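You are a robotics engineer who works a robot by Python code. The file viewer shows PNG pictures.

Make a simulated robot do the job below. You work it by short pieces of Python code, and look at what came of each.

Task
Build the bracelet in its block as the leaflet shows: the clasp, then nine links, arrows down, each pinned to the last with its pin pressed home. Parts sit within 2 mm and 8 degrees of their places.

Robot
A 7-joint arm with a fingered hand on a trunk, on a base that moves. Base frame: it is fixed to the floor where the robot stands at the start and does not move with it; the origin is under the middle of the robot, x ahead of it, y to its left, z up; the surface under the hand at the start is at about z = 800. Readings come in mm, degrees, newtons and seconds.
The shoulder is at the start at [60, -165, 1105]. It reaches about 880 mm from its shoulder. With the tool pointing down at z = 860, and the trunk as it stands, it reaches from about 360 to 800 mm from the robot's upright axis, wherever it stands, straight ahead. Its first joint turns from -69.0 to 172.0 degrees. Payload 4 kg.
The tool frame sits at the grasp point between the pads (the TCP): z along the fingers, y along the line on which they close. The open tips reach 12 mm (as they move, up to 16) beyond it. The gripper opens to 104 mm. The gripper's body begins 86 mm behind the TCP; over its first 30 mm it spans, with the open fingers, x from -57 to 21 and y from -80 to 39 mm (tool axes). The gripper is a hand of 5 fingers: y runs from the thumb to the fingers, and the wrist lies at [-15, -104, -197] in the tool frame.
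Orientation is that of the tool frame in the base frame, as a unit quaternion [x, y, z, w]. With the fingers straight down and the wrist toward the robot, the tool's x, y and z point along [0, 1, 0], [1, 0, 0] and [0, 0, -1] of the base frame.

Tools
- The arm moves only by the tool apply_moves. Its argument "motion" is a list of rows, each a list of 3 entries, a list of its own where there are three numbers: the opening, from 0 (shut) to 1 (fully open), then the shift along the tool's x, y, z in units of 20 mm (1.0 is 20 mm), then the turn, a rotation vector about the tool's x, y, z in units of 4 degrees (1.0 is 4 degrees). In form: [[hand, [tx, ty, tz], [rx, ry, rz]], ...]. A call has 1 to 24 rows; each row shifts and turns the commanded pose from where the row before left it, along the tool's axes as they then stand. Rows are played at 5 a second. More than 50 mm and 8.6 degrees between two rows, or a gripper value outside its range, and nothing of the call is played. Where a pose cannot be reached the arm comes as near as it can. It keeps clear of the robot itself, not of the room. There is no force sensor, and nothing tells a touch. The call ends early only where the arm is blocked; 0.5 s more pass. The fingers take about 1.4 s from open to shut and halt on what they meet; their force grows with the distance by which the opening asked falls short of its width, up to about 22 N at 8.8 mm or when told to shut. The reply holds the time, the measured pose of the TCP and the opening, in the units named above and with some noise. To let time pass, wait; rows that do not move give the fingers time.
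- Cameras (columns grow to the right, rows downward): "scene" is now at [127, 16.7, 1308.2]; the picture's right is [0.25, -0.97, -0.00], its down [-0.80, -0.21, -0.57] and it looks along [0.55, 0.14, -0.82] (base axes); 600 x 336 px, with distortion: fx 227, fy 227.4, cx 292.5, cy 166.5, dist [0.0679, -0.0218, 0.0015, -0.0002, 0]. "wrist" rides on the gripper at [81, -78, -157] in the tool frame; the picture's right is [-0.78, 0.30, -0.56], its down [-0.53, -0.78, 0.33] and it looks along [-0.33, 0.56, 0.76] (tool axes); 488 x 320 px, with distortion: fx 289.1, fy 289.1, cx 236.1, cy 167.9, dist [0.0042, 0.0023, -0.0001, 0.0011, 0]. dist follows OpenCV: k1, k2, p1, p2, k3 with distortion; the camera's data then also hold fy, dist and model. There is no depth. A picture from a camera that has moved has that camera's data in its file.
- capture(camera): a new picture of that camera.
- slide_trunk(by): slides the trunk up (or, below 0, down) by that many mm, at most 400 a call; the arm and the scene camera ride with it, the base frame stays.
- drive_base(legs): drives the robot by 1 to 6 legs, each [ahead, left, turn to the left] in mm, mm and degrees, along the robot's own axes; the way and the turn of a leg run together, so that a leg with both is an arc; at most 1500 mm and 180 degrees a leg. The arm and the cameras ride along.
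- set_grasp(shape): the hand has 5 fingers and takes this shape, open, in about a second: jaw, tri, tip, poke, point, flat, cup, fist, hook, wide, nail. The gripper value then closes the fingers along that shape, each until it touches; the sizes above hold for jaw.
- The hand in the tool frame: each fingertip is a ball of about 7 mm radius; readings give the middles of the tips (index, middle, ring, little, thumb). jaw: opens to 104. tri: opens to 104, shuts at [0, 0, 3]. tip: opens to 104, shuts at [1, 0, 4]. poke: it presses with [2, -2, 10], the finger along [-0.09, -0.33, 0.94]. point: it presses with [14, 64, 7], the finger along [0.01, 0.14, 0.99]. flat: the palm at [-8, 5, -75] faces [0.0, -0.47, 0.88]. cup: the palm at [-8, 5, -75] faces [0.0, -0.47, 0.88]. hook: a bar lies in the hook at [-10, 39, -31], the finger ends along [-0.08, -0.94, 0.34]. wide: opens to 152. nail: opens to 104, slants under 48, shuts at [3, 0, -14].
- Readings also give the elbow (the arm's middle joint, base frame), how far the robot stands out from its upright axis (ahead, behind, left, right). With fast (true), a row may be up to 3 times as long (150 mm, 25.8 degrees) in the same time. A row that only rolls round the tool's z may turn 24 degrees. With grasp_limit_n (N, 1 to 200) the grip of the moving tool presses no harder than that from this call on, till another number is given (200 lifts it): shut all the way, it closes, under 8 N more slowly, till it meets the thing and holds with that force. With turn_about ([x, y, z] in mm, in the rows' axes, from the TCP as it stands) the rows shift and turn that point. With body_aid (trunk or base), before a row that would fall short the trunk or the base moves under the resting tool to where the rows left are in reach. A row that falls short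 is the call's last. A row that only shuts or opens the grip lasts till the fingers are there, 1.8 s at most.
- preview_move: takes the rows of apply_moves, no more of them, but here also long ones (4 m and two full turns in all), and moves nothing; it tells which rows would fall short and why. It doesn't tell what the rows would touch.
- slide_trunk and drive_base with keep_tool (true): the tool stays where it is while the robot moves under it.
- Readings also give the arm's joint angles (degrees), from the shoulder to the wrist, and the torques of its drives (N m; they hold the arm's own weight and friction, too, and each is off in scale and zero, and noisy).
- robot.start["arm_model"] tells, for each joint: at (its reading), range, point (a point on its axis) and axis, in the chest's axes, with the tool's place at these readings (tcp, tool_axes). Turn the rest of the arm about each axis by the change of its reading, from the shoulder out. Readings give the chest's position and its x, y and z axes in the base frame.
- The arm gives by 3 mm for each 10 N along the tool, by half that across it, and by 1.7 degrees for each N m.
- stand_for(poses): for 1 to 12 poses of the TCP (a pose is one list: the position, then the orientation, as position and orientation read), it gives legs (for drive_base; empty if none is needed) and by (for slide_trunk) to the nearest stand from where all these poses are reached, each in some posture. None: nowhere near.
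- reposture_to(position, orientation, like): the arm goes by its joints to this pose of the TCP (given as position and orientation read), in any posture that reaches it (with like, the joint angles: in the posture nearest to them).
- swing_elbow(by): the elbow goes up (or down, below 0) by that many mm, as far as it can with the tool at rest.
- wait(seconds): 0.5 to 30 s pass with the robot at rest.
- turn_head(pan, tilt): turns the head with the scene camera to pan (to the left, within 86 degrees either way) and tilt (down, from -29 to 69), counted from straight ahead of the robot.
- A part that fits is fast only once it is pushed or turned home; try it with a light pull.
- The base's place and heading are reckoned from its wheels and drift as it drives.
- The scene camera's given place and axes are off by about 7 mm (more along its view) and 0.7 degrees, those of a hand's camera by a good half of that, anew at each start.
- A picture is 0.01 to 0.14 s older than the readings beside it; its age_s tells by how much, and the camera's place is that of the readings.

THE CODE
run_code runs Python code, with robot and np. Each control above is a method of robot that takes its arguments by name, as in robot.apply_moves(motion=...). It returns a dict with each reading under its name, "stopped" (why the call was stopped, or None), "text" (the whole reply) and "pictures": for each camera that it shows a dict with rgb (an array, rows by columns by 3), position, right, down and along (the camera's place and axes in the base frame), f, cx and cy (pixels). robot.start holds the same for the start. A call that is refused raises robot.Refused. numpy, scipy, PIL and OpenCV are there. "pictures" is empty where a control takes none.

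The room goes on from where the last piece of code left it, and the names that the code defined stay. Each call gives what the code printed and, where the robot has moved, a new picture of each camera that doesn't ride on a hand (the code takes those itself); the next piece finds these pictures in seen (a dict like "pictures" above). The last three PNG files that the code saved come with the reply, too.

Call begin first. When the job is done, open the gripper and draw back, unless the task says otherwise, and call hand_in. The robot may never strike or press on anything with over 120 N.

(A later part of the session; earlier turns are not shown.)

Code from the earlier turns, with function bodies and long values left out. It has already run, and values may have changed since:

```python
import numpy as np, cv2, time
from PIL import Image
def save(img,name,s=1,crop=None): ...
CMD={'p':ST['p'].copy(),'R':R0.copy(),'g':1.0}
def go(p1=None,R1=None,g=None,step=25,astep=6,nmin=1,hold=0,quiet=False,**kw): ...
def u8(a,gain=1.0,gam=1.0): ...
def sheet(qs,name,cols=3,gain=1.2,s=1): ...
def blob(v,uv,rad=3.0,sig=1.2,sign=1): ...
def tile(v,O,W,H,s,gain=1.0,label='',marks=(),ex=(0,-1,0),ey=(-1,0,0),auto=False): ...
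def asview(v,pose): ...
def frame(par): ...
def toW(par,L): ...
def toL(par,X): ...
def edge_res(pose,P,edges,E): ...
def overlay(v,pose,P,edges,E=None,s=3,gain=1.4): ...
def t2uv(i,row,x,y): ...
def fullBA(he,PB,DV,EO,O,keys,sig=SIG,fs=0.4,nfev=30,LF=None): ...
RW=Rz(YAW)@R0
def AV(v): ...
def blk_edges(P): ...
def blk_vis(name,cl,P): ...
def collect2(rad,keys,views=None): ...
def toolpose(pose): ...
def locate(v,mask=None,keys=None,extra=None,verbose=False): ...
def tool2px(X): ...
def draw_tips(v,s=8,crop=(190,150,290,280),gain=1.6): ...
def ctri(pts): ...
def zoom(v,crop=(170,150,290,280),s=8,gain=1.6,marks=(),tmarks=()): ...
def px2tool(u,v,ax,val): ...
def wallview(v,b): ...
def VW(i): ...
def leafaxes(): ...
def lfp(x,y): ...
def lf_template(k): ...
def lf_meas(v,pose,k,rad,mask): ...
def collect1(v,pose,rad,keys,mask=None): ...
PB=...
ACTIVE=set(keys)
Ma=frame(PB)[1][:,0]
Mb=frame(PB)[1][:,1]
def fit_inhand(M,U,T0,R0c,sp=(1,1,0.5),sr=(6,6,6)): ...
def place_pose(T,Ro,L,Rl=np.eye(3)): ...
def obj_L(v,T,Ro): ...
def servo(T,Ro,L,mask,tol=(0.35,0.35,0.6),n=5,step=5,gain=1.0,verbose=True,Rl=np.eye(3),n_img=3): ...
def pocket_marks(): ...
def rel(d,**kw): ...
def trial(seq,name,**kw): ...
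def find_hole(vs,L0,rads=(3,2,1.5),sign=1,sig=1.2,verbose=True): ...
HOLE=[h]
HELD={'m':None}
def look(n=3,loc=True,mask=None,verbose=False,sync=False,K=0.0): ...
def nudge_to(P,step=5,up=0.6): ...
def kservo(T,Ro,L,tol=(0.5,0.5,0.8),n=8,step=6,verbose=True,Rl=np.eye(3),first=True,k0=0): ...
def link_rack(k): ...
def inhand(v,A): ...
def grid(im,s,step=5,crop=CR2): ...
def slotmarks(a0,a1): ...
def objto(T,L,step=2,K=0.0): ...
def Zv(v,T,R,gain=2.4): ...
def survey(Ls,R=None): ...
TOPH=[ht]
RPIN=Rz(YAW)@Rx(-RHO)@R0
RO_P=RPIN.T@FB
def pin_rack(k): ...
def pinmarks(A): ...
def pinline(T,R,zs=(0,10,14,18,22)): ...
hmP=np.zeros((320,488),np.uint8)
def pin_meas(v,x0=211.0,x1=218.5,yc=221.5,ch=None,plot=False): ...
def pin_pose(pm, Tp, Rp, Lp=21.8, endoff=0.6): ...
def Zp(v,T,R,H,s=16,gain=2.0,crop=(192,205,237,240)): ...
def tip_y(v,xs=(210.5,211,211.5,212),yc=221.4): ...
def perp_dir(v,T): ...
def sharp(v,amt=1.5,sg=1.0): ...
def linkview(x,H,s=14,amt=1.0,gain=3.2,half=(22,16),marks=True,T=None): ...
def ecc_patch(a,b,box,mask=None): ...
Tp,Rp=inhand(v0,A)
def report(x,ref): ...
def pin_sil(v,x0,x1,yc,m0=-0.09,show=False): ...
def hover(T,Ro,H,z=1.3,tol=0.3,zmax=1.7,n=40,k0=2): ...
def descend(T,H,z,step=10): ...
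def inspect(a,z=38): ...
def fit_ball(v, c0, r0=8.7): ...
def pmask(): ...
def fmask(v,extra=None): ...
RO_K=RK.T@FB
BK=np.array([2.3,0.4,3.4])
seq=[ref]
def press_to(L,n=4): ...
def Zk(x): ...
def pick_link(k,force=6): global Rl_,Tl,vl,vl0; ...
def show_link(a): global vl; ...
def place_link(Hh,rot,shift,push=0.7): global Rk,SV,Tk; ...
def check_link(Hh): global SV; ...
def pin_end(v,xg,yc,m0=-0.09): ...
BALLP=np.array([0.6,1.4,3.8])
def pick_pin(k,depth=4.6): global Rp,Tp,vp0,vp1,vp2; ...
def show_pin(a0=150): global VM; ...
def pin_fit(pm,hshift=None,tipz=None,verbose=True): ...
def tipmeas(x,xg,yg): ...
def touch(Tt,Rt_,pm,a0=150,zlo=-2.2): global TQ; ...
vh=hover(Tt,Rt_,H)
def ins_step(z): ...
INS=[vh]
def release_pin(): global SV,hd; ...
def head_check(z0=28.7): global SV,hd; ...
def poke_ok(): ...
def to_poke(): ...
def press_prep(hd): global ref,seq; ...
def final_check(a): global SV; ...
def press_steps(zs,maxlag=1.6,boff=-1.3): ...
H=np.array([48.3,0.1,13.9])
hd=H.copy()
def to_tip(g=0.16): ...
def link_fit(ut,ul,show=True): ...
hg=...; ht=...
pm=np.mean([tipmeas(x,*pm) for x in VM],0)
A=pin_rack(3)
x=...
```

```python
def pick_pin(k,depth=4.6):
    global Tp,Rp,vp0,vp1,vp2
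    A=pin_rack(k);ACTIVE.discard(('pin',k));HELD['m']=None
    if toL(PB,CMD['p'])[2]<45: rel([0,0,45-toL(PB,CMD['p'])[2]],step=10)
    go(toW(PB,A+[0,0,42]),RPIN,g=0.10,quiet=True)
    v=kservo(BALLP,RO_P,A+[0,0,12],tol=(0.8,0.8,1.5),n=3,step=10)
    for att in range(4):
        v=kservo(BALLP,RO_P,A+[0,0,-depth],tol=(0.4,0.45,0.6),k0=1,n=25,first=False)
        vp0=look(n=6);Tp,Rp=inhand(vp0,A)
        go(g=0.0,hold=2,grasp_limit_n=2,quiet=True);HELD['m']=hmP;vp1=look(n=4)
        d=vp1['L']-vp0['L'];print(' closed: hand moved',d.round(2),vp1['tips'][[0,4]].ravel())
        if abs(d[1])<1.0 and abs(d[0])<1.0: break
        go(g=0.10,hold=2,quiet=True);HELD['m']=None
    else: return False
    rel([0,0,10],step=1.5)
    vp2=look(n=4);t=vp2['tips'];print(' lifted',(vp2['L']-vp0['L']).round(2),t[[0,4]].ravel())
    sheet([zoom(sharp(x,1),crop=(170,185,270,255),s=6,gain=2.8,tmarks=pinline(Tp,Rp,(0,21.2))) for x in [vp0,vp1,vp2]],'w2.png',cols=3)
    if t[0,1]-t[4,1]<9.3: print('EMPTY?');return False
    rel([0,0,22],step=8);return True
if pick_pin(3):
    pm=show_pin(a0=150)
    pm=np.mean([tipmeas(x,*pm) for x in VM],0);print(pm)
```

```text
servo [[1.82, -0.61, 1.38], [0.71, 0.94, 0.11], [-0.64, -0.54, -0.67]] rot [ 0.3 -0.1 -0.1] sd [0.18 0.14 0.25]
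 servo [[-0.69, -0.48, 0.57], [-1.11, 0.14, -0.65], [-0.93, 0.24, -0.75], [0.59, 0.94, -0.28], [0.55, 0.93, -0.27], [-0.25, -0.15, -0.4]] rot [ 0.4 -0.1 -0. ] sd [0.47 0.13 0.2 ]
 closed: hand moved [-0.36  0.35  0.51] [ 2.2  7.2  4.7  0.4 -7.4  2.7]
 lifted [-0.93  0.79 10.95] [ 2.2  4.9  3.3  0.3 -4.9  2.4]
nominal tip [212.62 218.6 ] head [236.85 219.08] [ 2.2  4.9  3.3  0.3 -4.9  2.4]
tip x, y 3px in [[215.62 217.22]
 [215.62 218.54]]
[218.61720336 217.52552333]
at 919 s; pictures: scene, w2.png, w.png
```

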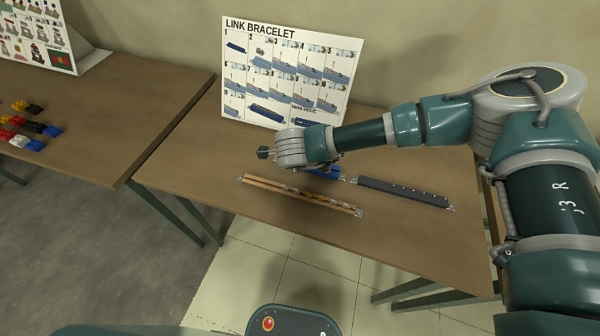

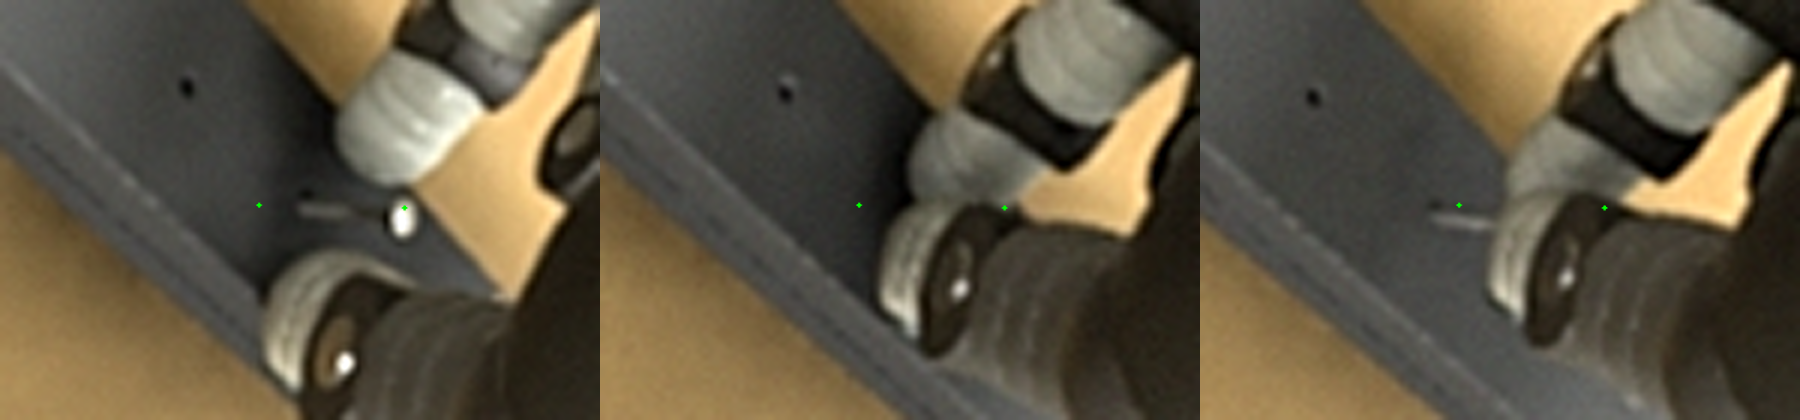

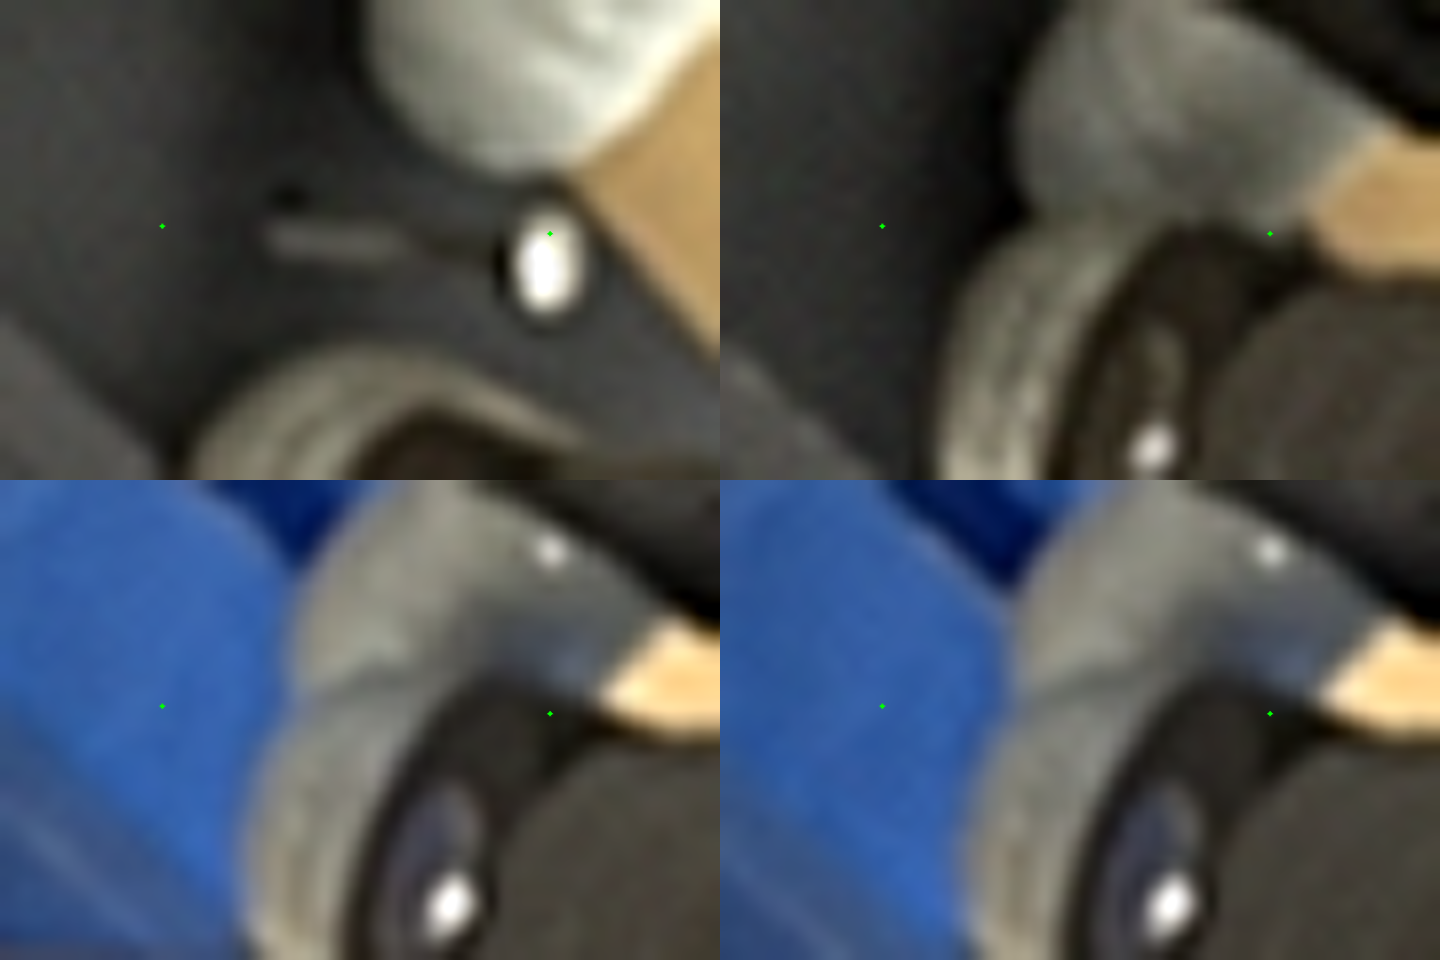

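```python
HELD['m']=None
rel([0,0,35],step=10)
go(toW(PB,[380,0,60]),RW,g=0.16,quiet=True)
A=pin_rack(3);a=A[0]
SV=survey([(a+70,-30,25),(a+115,20,25),(a+84,74,25),(a+55,45,25),(a+30,-50,25),(a+130,60,25)])
for k in (3,4,5): print(k,pin_rack(k),end=' ');find_hole(SV[:4],pin_rack(k),sign=-1,sig=2.2,rads=(4,2,2))
sheet([tile(asview(v,v['pose']),toW(PB,[a+10,0,-8.1]),60,36,10,ex=Ma,ey=-Mb,gain=2.6,marks=[toW(PB,pin_rack(k)*[1,1,0]+[0,0,z]) for k in (3,4) for z in (-8.1,6.5)]) for v in SV],'w.png',cols=3)
```

```text
3 [325.63  -0.45   6.5 ] hole [326.45  -1.59   6.32] [0.08, 0.09, 0.27, 0.23]
4 [351.59  -0.45   6.5 ] hole [351.5   -0.75   6.23] [0.14, 0.11, 0.06, 0.04]
5 [377.55  -0.45   6.5 ] hole [377.53  -0.58   6.18] [0.05, 0.04, 0.07]
at 932 s; pictures: scene, w.png
```

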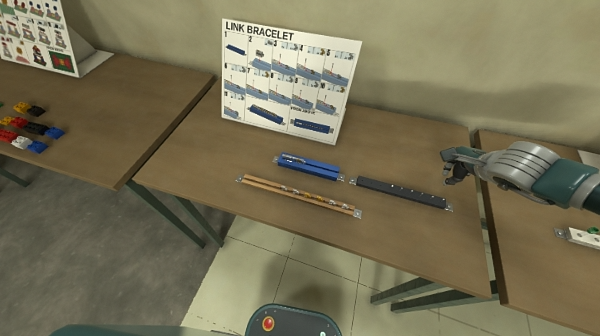

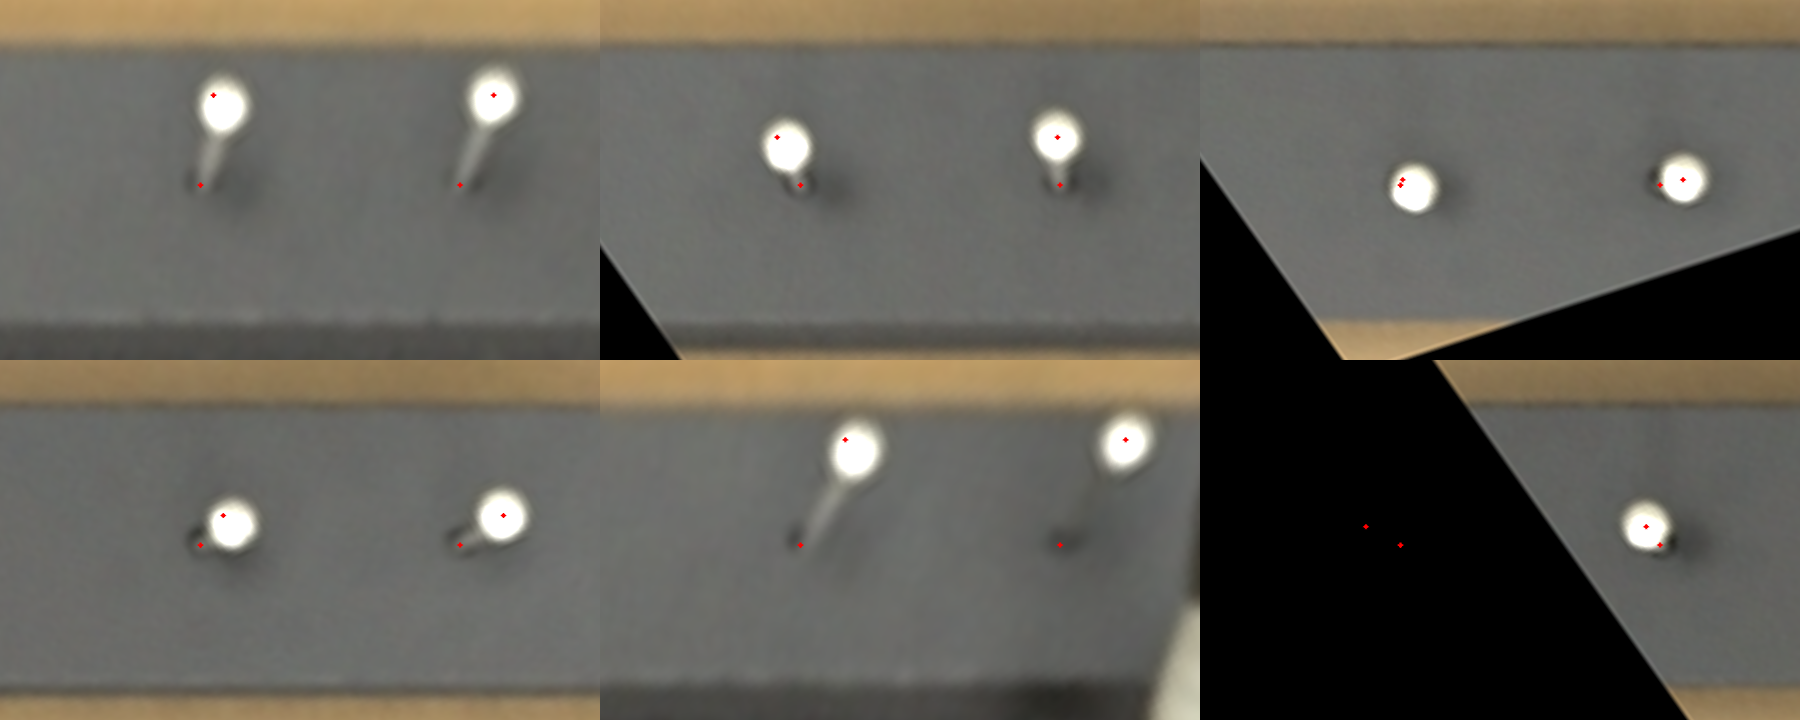

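```python
def pin_grip(k,depth=4.6,force=4,da=0.4):
    global Tp,Rp,vp0,vp1,vp2
    A=pin_rack(k)-[0,0.1,0.1];ACTIVE.discard(('pin',k));HELD['m']=None
    if toL(PB,CMD['p'])[2]<45: rel([0,0,45-toL(PB,CMD['p'])[2]],step=10)
    go(toW(PB,A+[0,0,42]),RPIN,g=0.10,quiet=True)
    v=kservo(BALLP,RO_P,A+[0,0,12],tol=(0.8,0.8,1.5),n=3,step=10)
    for att in range(4):
        v=kservo(BALLP,RO_P,A+[da,0,-depth],tol=(0.45,0.45,0.6),k0=1,n=25,first=False)
        vp0=look(n=6);Tp,Rp=inhand(vp0,A)
        go(g=0.0,hold=2,grasp_limit_n=force,quiet=True);HELD['m']=hmP;vp1=look(n=4)
        d=vp1['L']-vp0['L'];print(' closed: hand moved',d.round(2),vp1['tips'][[0,4]].ravel(),vp1['w'])
        if abs(d[1])<1.0 and abs(d[0])<1.0: break
        go(g=0.10,hold=2,quiet=True);HELD['m']=None
    else: return False
    rel([0,0,3],step=1.5)
    vp2=look(n=4);t=vp2['tips'];print(' lifted',(vp2['L']-vp0['L']).round(2),t[[0,4]].ravel(),vp2['w'])
    sheet([zoom(sharp(x,1),crop=(203,200,258,240),s=11,gain=3.0,tmarks=pinline(Tp,Rp,(0,21.2))) for x in [vp0,vp1,vp2]],'w2.png',cols=3)
    return True
pin_grip(3)
```

```text
servo [[1.17, -0.17, -1.3], [-1.53, 0.06, 0.53], [-0.89, 0.04, -1.34]] rot [0.3 0.  0.1] sd [0.18 0.12 0.22]
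 servo [[0.02, 0.04, -0.68], [-0.64, -0.7, -0.11], [-0.32, -0.01, -0.32]] rot [0.3 0.  0.1] sd [0.19 0.12 0.18]
 closed: hand moved [-0.44  0.32  0.36] [ 1.1  7.2  5.   1.5 -5.7  3. ] 0.2
 lifted [-0.48  0.14  2.  ] [ 1.1  7.2  5.   1.5 -5.7  3. ] 0.2
at 946 s; pictures: scene, w2.png
```

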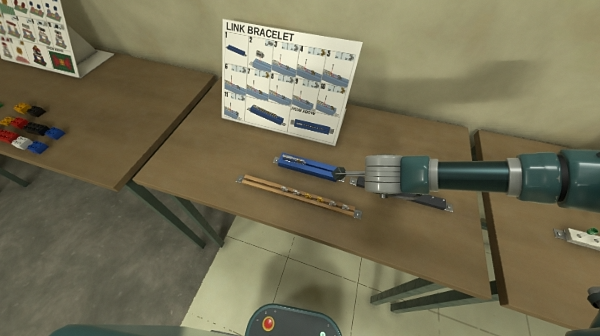

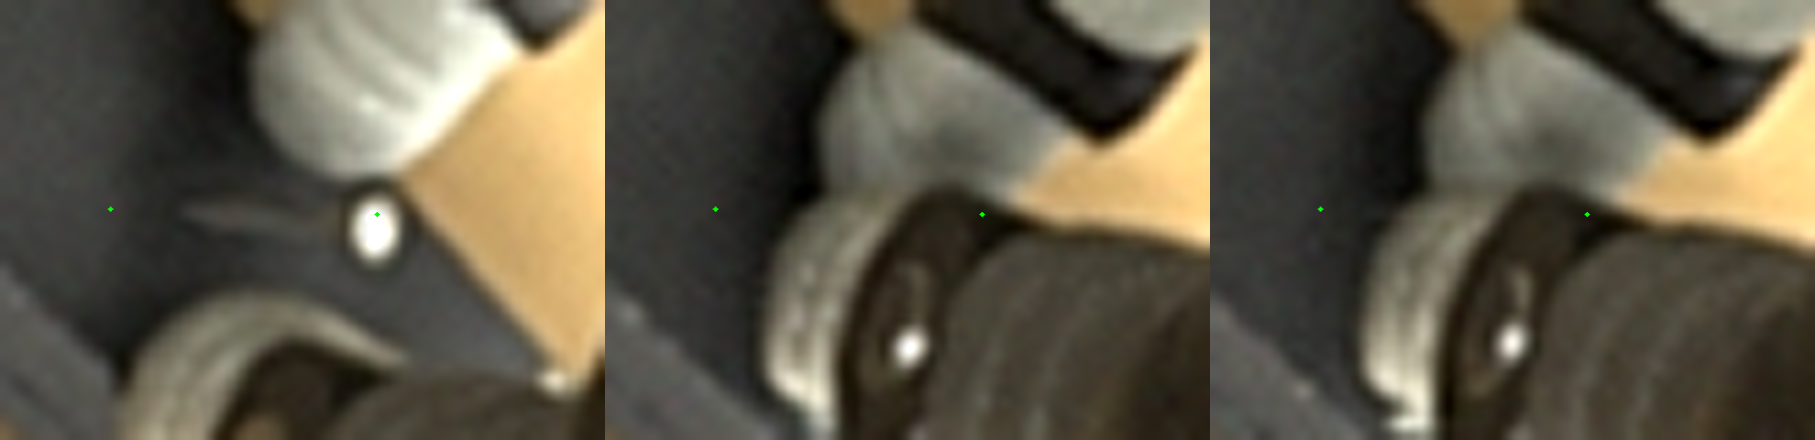

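```python
rel([0,0,-2.5],step=1.5)
go(g=0.10,hold=2,quiet=True);HELD['m']=None
A=pin_rack(3)-[0,0.1,0.1]
def head_px(v,u0=(236.7,219.5)):
    b=blob(v,np.array(u0),4,sig=1.3,sign=-1);return None if not b else np.array(b[:2])
v=kservo(BALLP,RO_P,A+[1.2,-0.8,-4.6],tol=(0.45,0.45,0.6),k0=1,n=25,first=False)
vp0=look(n=6);print(head_px(vp0),(obj_L(vp0,BALLP,RO_P)[0]-A).round(2),vp0['tips'][[0,4]].ravel())
Tn=BALLP+RO_P@np.array([0,0,4.6]);print('ideal head px',tool2px(Tn).round(2),[ (tool2px(Tn+RO_P[:,i])-tool2px(Tn)).round(2) for i in range(3)])
Image.fromarray(zoom(sharp(vp0,1),crop=(203,200,258,240),s=14,gain=3.0,tmarks=[Tn,BALLP,Tn+RO_P@np.array([0,0,-14.6])])).save('w.png')
```

```text
servo [[-0.06, -0.21, -0.57]] rot [0.3 0.1 0.1] sd [0.18 0.13 0.19]
[236.25 218.85] [ 1.08 -1.08 -5.08] [  0.6  12.    3.7  -0.6 -14.2   2.9]
ideal head px [236.08 219.06] [array([0.67, 0.73]), array([ 0.42, -1.26]), array([1.21, 0.03])]
at 950 s; pictures: scene, w.png
```

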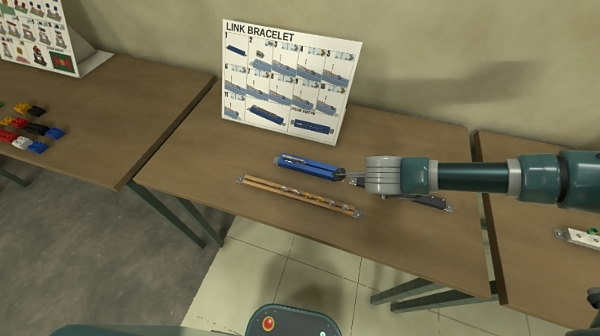

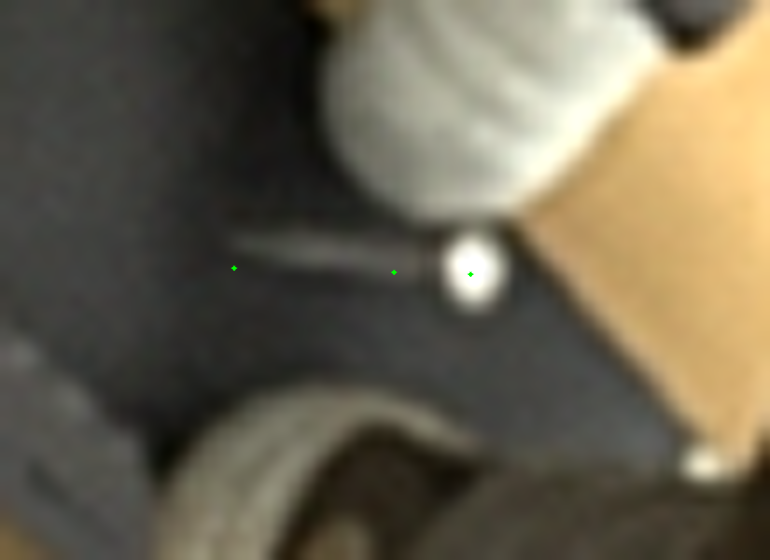

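```python
Tp,Rp=inhand(vp0,A+[0.8,-1.0,0])
go(g=0.0,hold=2,grasp_limit_n=3,quiet=True);HELD['m']=hmP;vp1=look(n=4)
d=vp1['L']-vp0['L'];print(' closed: hand moved',d.round(2),vp1['tips'][[0,4]].ravel(),vp1['w'])
rel([0,0,3],step=1.5)
vp2=look(n=4);t=vp2['tips'];print(' lifted',(vp2['L']-vp0['L']).round(2),t[[0,4]].ravel(),vp2['w'])
def gripsheet(L): sheet([zoom(sharp(x,1),crop=(203,200,258,240),s=11,gain=3.0,tmarks=pinline(Tp,Rp,(0,21.2))) for x in L],'w2.png',cols=3)
gripsheet([vp0,vp1,vp2])
```

```text
closed: hand moved [-0.15  0.58  0.34] [ 1.3  7.1  4.7  0.2 -7.4  2.2] 1.0
 lifted [0.29 0.28 3.1 ] [ 0.4  7.1  4.9  0.2 -7.4  2.2] 1.0
at 954 s; pictures: scene, w2.png
```

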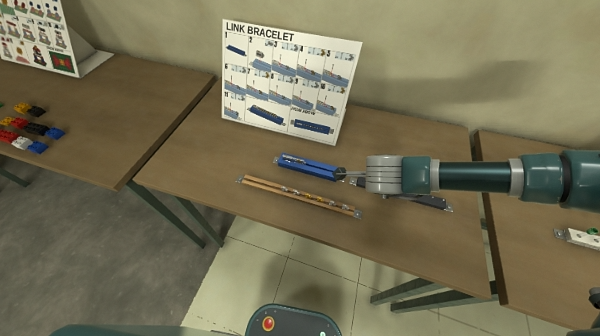

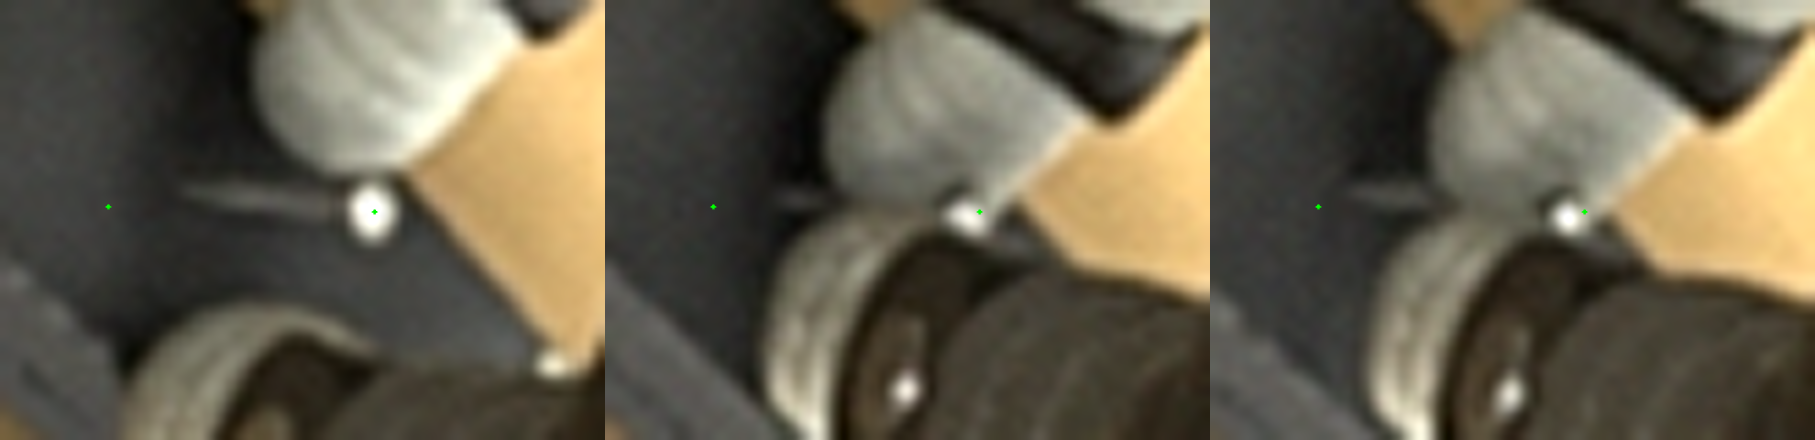

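```python
rel([0,0,7],step=1.5)
vp3=look(n=4);print(vp3['tips'][[0,4]].ravel(),head_px(vp3));gripsheet([vp1,vp2,vp3])
go(g=0.0,grasp_limit_n=2,quiet=True)
rel([0,0,22],step=8)
pm=show_pin(a0=150)
pm=np.mean([tipmeas(x,*pm) for x in VM],0);print(pm,[head_px(x) for x in [vp0,vp1]+VM])
```

```text
[ 1.4  5.9  4.8  0.2 -7.4  2.2] [237.15 220.55]
nominal tip [212.32 218.27] head [236.51 218.72] [ 0.8  7.2  4.6  1.2 -7.   2.8]
tip x, y 3px in [[209.32 219.62]
 [209.32 219.44]]
[208.81526249 219.55619567] [array([236.25, 218.85]), array([235.75, 219.35]), array([239.25, 220.05]), array([239.35, 219.45])]
at 962 s; pictures: scene, w2.png, w.png
```

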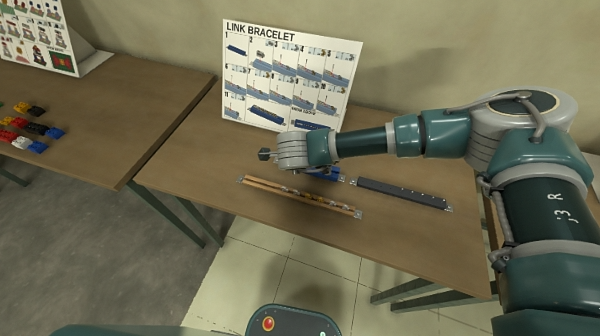

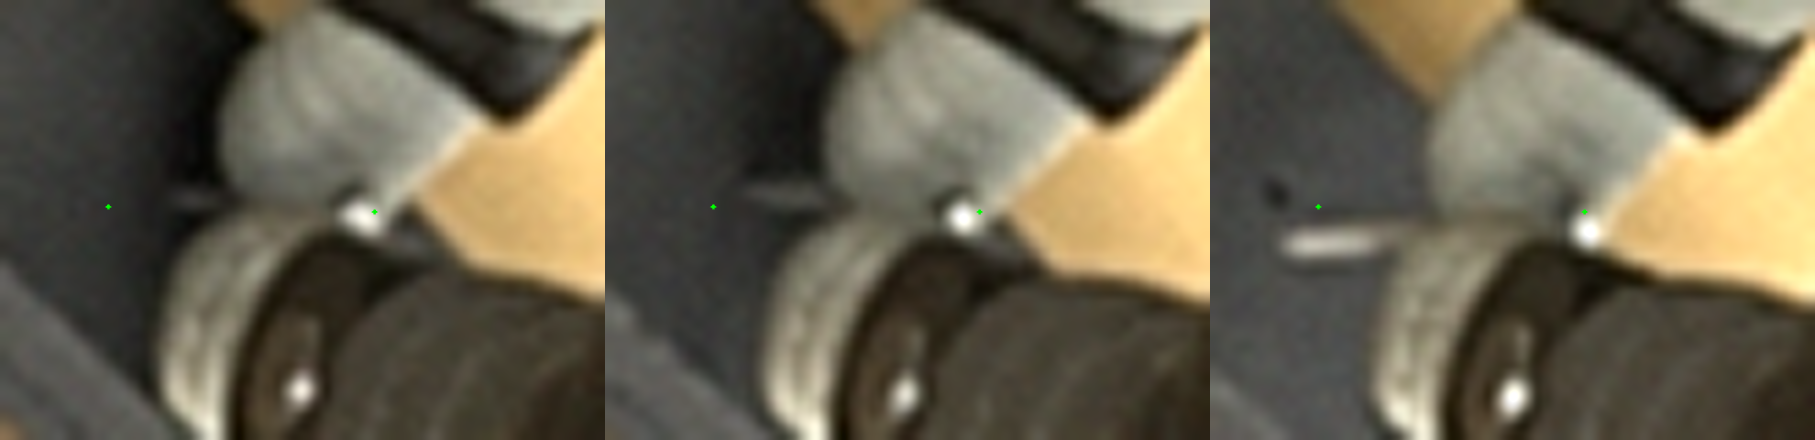

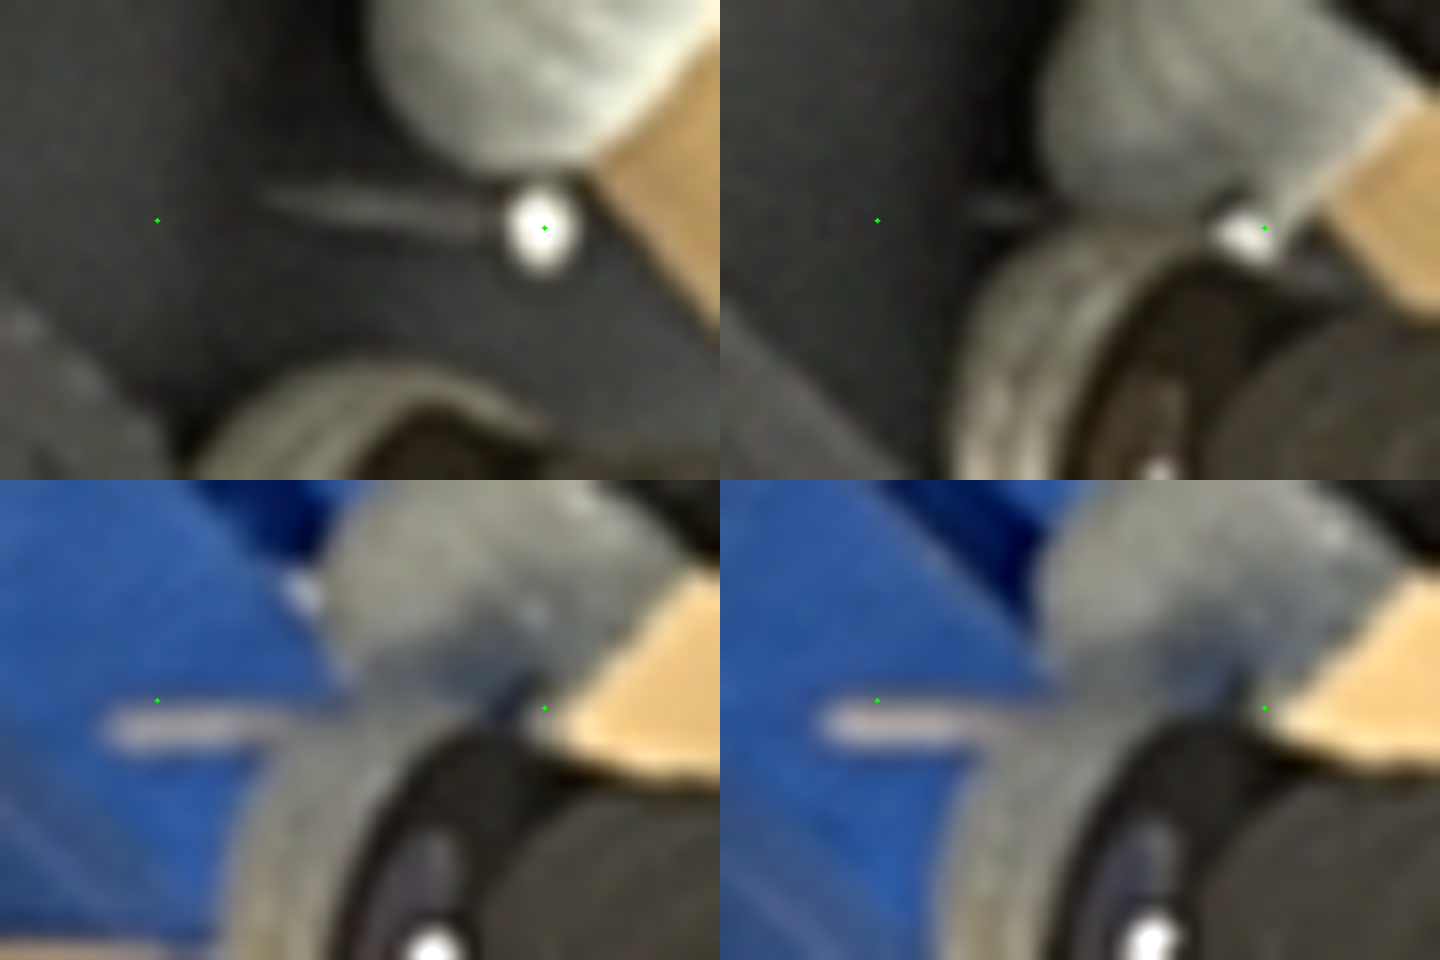

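```python
hs=[0.3,0.8]
Tt,Rt_=pin_fit(pm,hs)
tz,pm2=touch(Tt,Rt_,pm,a0=150)
```

```text
fit head [ 0.6  -0.11 -0.23] tilt [-7.2  9.1] tip [ -2.8   -2.77 -21.29] sd [0.44 0.27 0.34] chi [ 0.5  0.  -0.2 -0.8 -0.3 -0.4  2.3 -0.6 -0.4]
[[3.0, 209.42, 219.99], [1.46, 209.12, 219.57], [0.96, 209.02, 219.51], [0.98, 209.12, 219.55], [0.99, 209.02, 219.49], [-0.25, 209.72, 219.25], [-0.23, 209.72, 219.29], [-1.14, 210.62, 219.91], [2.85, 209.52, 219.69], [5.3, 212.32, 217.35]]
true tip is 0.33 mm above the model
at 976 s; pictures: scene, w.png
```

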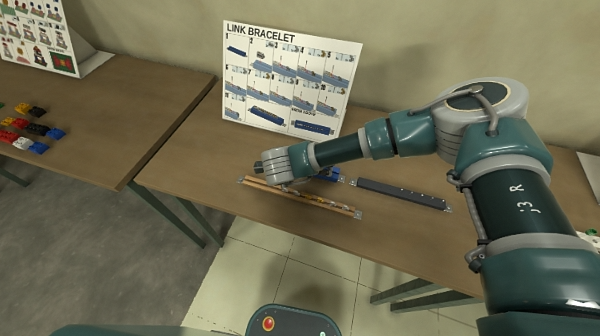

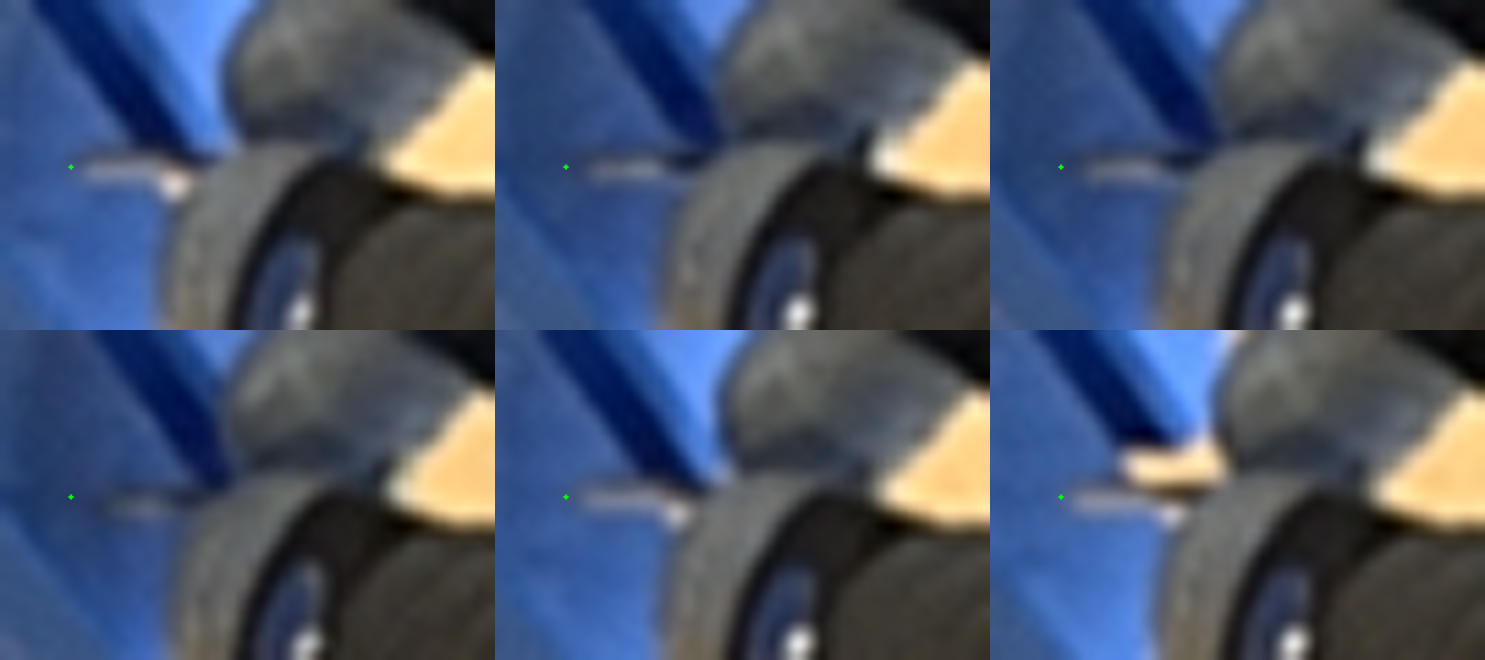

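```python
up=tz[1];tz=(Tt+up*0.0,up)
ms=[];VV=[]
for L in ([158,-16,2.5],[140,-15,2.5],[125,-15,2.5]):
    x=objto(Tt,np.array(L,float),step=8);x=look(n=8);ms.append(tipmeas(x,209.1,219.55));VV.append(x)
print(np.round(ms,2))
sheet([zoom(sharp(a,1),crop=(203,205,248,235),s=13,gain=2.8,tmarks=[Tt]) for a in VV],'w.png',cols=3)
pm2=np.median(ms,0)
Tt,Rt_=pin_fit(pm2,hs,tz)
```

```text
[[209.1  219.2 ]
 [209.3  219.34]
 [209.3  219.36]]
 fit head [ 0.6  -0.05 -0.24] tilt [-6.   7.8] tip [ -2.3   -2.28 -21.42] sd [0.31 0.21 0.16] chi [ 0.3  0.1 -0.  -0.6 -0.4  0.   1.9 -0.6 -0.5  0.1]
at 982 s; pictures: scene, w.png
```

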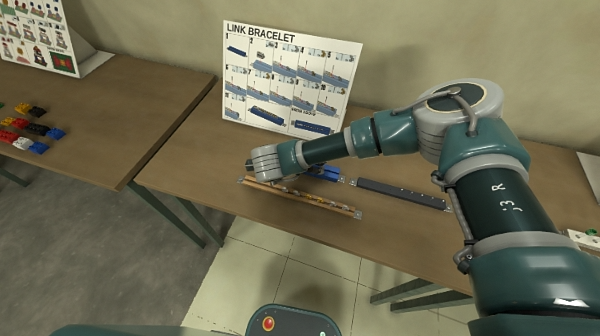

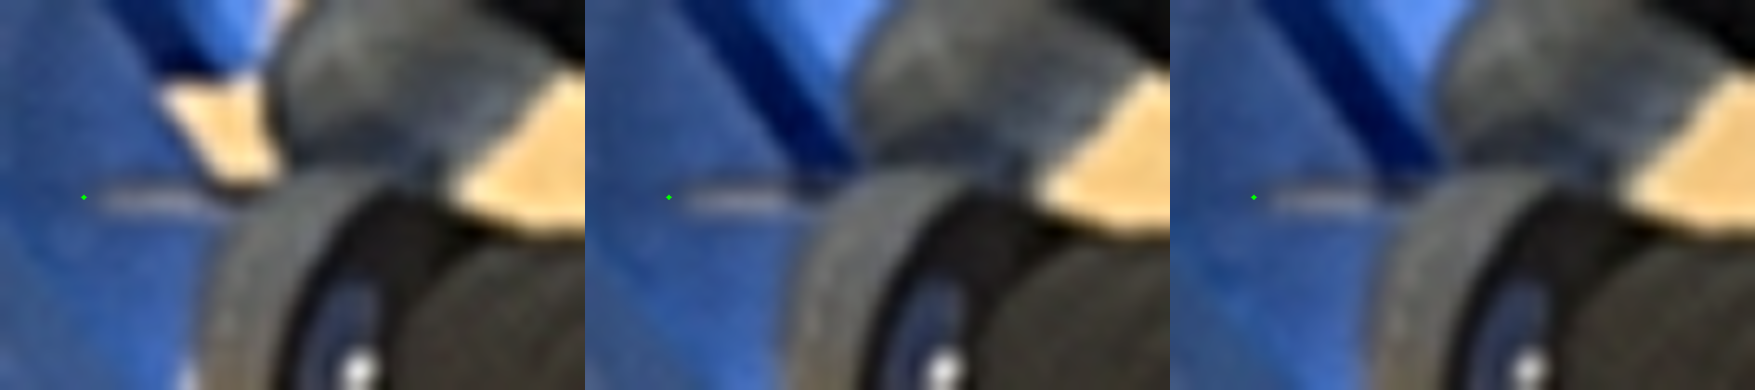

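```python
def insert_pin(zs=(-1.6,-3.6,-5.4,-6.7)):
    global vh,INS
    l=obj_L({'pt':CMD['p'],'Rt':CMD['R']},Tt,Rt_)[0]
    if l[2]<23: rel([0,0,23-l[2]],step=8)
    kservo(Tt,Rt_,H+[0,0,6],tol=(.7,.7,1),n=4,step=12)
    vh=hover(Tt,Rt_,H);INS=[vh];ok=True
    for z in zs:
        m=ins_step(z)
        if m>0.45: ok=False;break
    sheet([Zp(x,Tt,Rt_,H,s=12,crop=(198,205,248,240)) for x in INS],'w2.png',cols=3)
    dep=-(obj_L(INS[-1],Tt,Rt_)[0]-H)[2]
    return ok,dep
H=TOPH[-1].copy();H[2]=13.9
print(insert_pin())
```

```text
servo [[1.37, 0.08, -0.4], [-0.02, 0.49, 0.26]] rot [ 0.1 -0.  -0. ] sd [0.08 0.06 0.1 ]
 hover 4 [[-0.39, -0.8, 1.43], [-0.48, 0.94, 1.19], [-0.1, -0.26, 0.37]] mean [-0.35  0.06  1.22] sd [0.15 0.65 0.55]
-1.6 [-0.65 -0.64 -2.5 ] head [ 0.05 -0.04] idx [-0.03 -0.01] thb [0.02 0.05]
-3.6 [-0.52 -0.76 -4.98] head [-0.02 -0.08] idx [-0.03 -0.02] thb [-0.    0.14]
-5.4 [-0.57  0.31 -6.3 ] head [ 0.19 -0.08] idx [0.04 0.06] thb [0.   0.14]
-6.7 [-0.94  0.06 -7.4 ] head [ 0.62 -0.17] idx [-0.03 -0.02] thb [0.28 0.18]
(False, np.float64(7.396058267154354))
at 998 s; pictures: scene, w2.png
```

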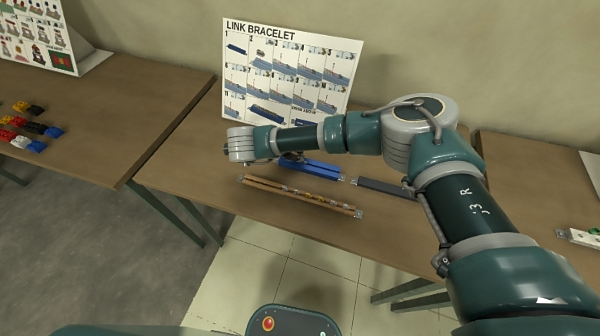

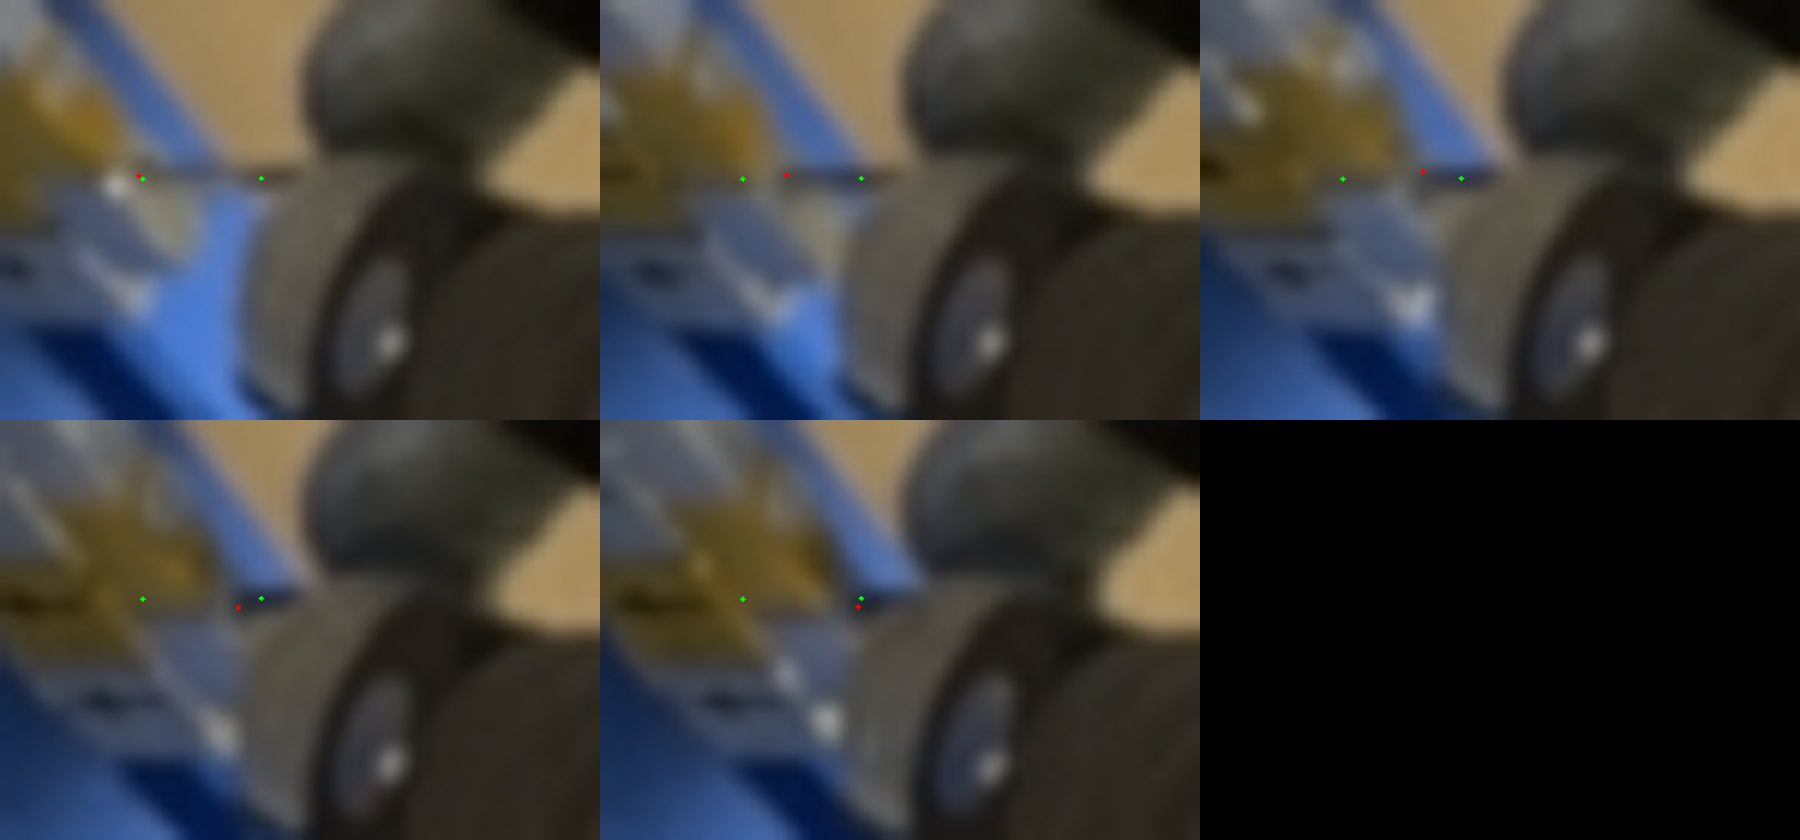

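```python
release_pin()
```

```text
hole [58.85 -0.29 28.99] [0.14, 0.18, 0.05]
at 1008 s; pictures: scene, w.png
```

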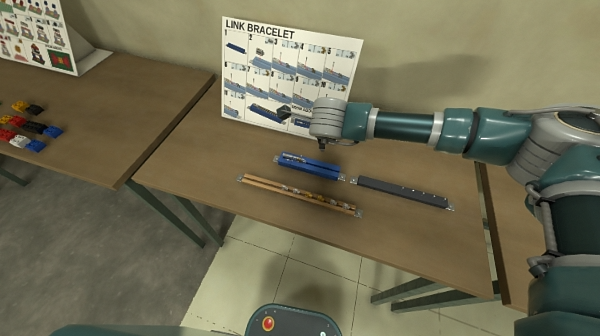

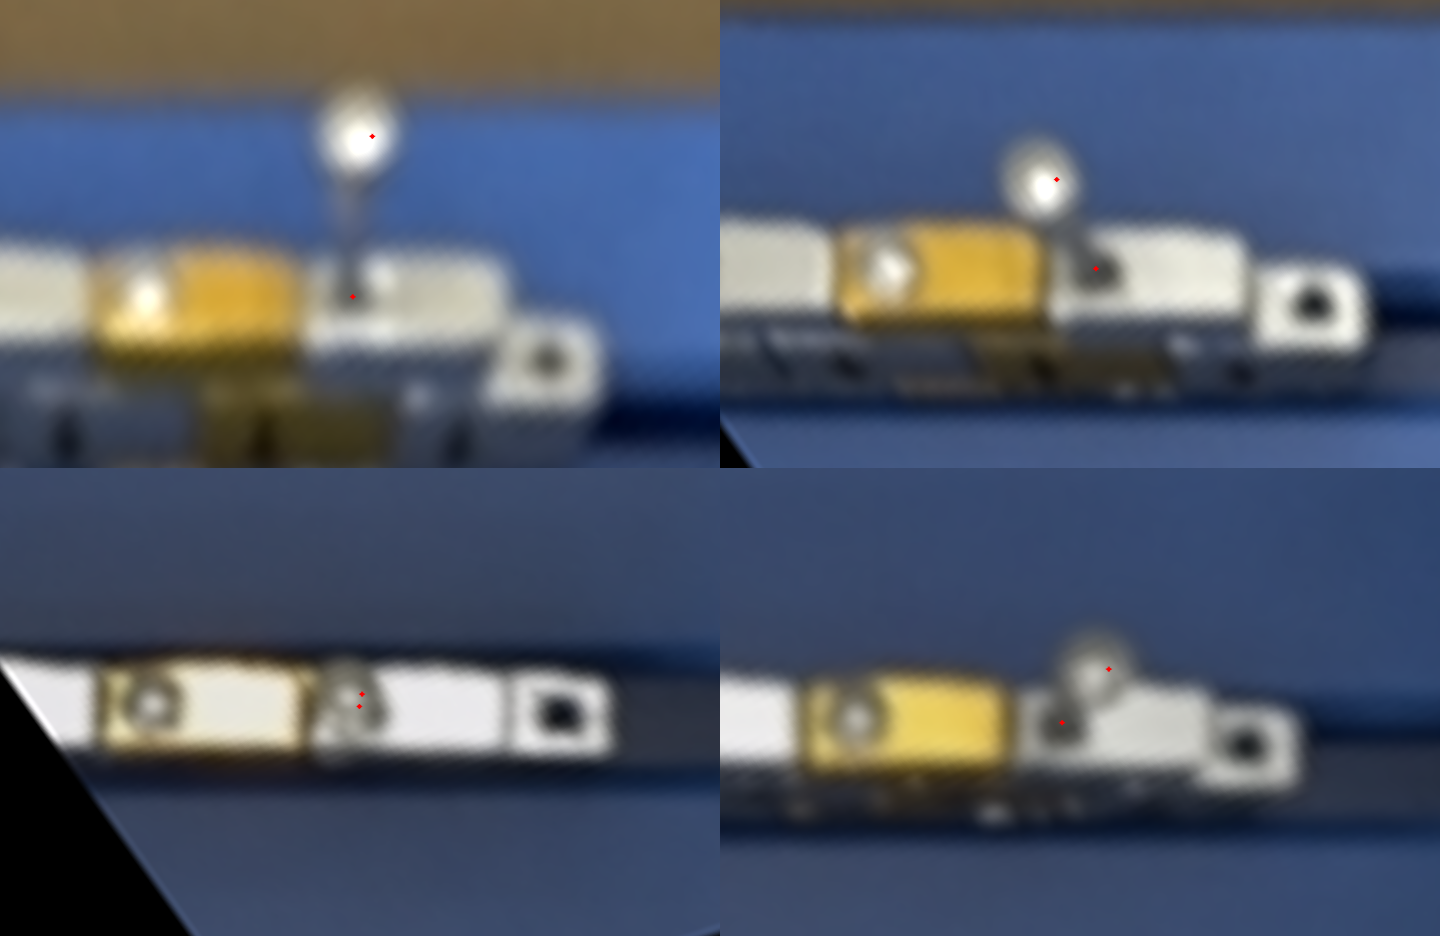

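```python
def press_home(boff=-0.7):
    press_prep(hd)
    ok=press_steps([35,33.3,31.5,29],maxlag=2.2,boff=boff)
    if ok:
        for z in [26.5,24,22.5,21,19.5,18.2,17.0,16.0]:
            ok=press_steps([z],maxlag=4.4,boff=boff)
            if not ok or obj_L(seq[-1],BK,RO_K)[0][2]<19.7: break
    sheet([Zk(x) for x in seq[-6:]],'w2.png',cols=3)
    zb=obj_L(seq[-1],BK,RO_K)[0][2]
    rel([0,0,5],step=2);rel([0,0,12],step=4);rel([0,0,22],step=8)
    return ok,zb
print(press_home())
hg=final_check(H[0])
```

```text
servo [[0.34, 1.24, 0.57], [-0.11, -0.51, 0.18]] rot [0.2 0.  0. ] sd [0.05 0.07 0.12]
 servo [[0.6, 0.56, 0.02], [-0.24, -0.03, -0.31]] rot [0.2 0.1 0. ] sd [0.05 0.07 0.11]
[  82.   18. -114.  111. -163.   89.  -58.] [ 2.3 -0.2  3.5]
[58.85 -0.5  35.  ] [58.73 -0.54 36.03] finger [ 0.54 -1.82] [2.2 3.6 4.7] [18.54, -0.16, 6.94, 1.03]
[59.06 -0.4  33.3 ] [59.48  0.43 35.03] finger [-1.55  3.83] [ 3.1 -3.6  0.8] [17.73, 0.07, 6.58, 1.11]
[59.27 -0.3  31.5 ] [59.84 -0.69 33.26] finger [-2.55  7.22] [ 2.5 -3.2  2.6] [16.75, 0.16, 5.73, 1.12]
[59.57 -0.42 29.  ] [60.06 -1.29 30.01] finger [-1.17  3.13] [2.4 1.  2.4] [17.85, -0.01, 6.56, 0.65]
[59.57 -0.65 26.5 ] [60.35 -0.52 28.52] finger [-0.45  1.31] [2.4 1.  2.4] [16.89, -0.04, 5.89, 0.71]
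[59.57 -0.65 24.  ] [59.29 -0.98 26.78] finger [-0.65  1.73] [1.9 1.1 3.3] [15.96, -0.37, 5.52, 0.78]
[59.57 -0.65 22.5 ] [58.98 -0.51 26.24] finger [-0.73  2.3 ] [1.9 1.1 3.3] [15.41, -0.39, 4.97, 1.08]
[59.57 -0.65 21.  ] [59.33 -0.41 24.01] finger [-0.67  2.04] [2.  0.4 3.1] [15.18, -0.35, 5.05, 0.82]
[59.57 -0.65 19.5 ] [59.56 -1.13 22.15] finger [-0.64  2.03] [2.  0.4 3.1] [15.58, 0.21, 4.91, 0.9]
[59.57 -0.65 18.2 ] [59.83 -0.65 20.75] finger [ 0.16 -0.06] [ 2.5 -1.3  1.9] [16.23, -0.15, 4.9, 1.12]
[59.57 -0.65 17.  ] [59.61 -0.54 20.61] finger [-2.49  7.5 ] [ 3.3 -4.1  2. ] [15.06, -0.15, 4.72, 1.09]
[59.57 -0.65 16.  ] [59.6  -1.52 20.2 ] finger [-1.45  4.58] [ 1.8 -1.1  3.2] [14.54, -0.14, 3.96, 0.81]
(True, np.float64(20.20061105538764))
hole [71.67 -0.32  7.45] [0.11, 0.15, 0.09, 0.05]
at 1048 s; pictures: scene, w2.png, w.png
```

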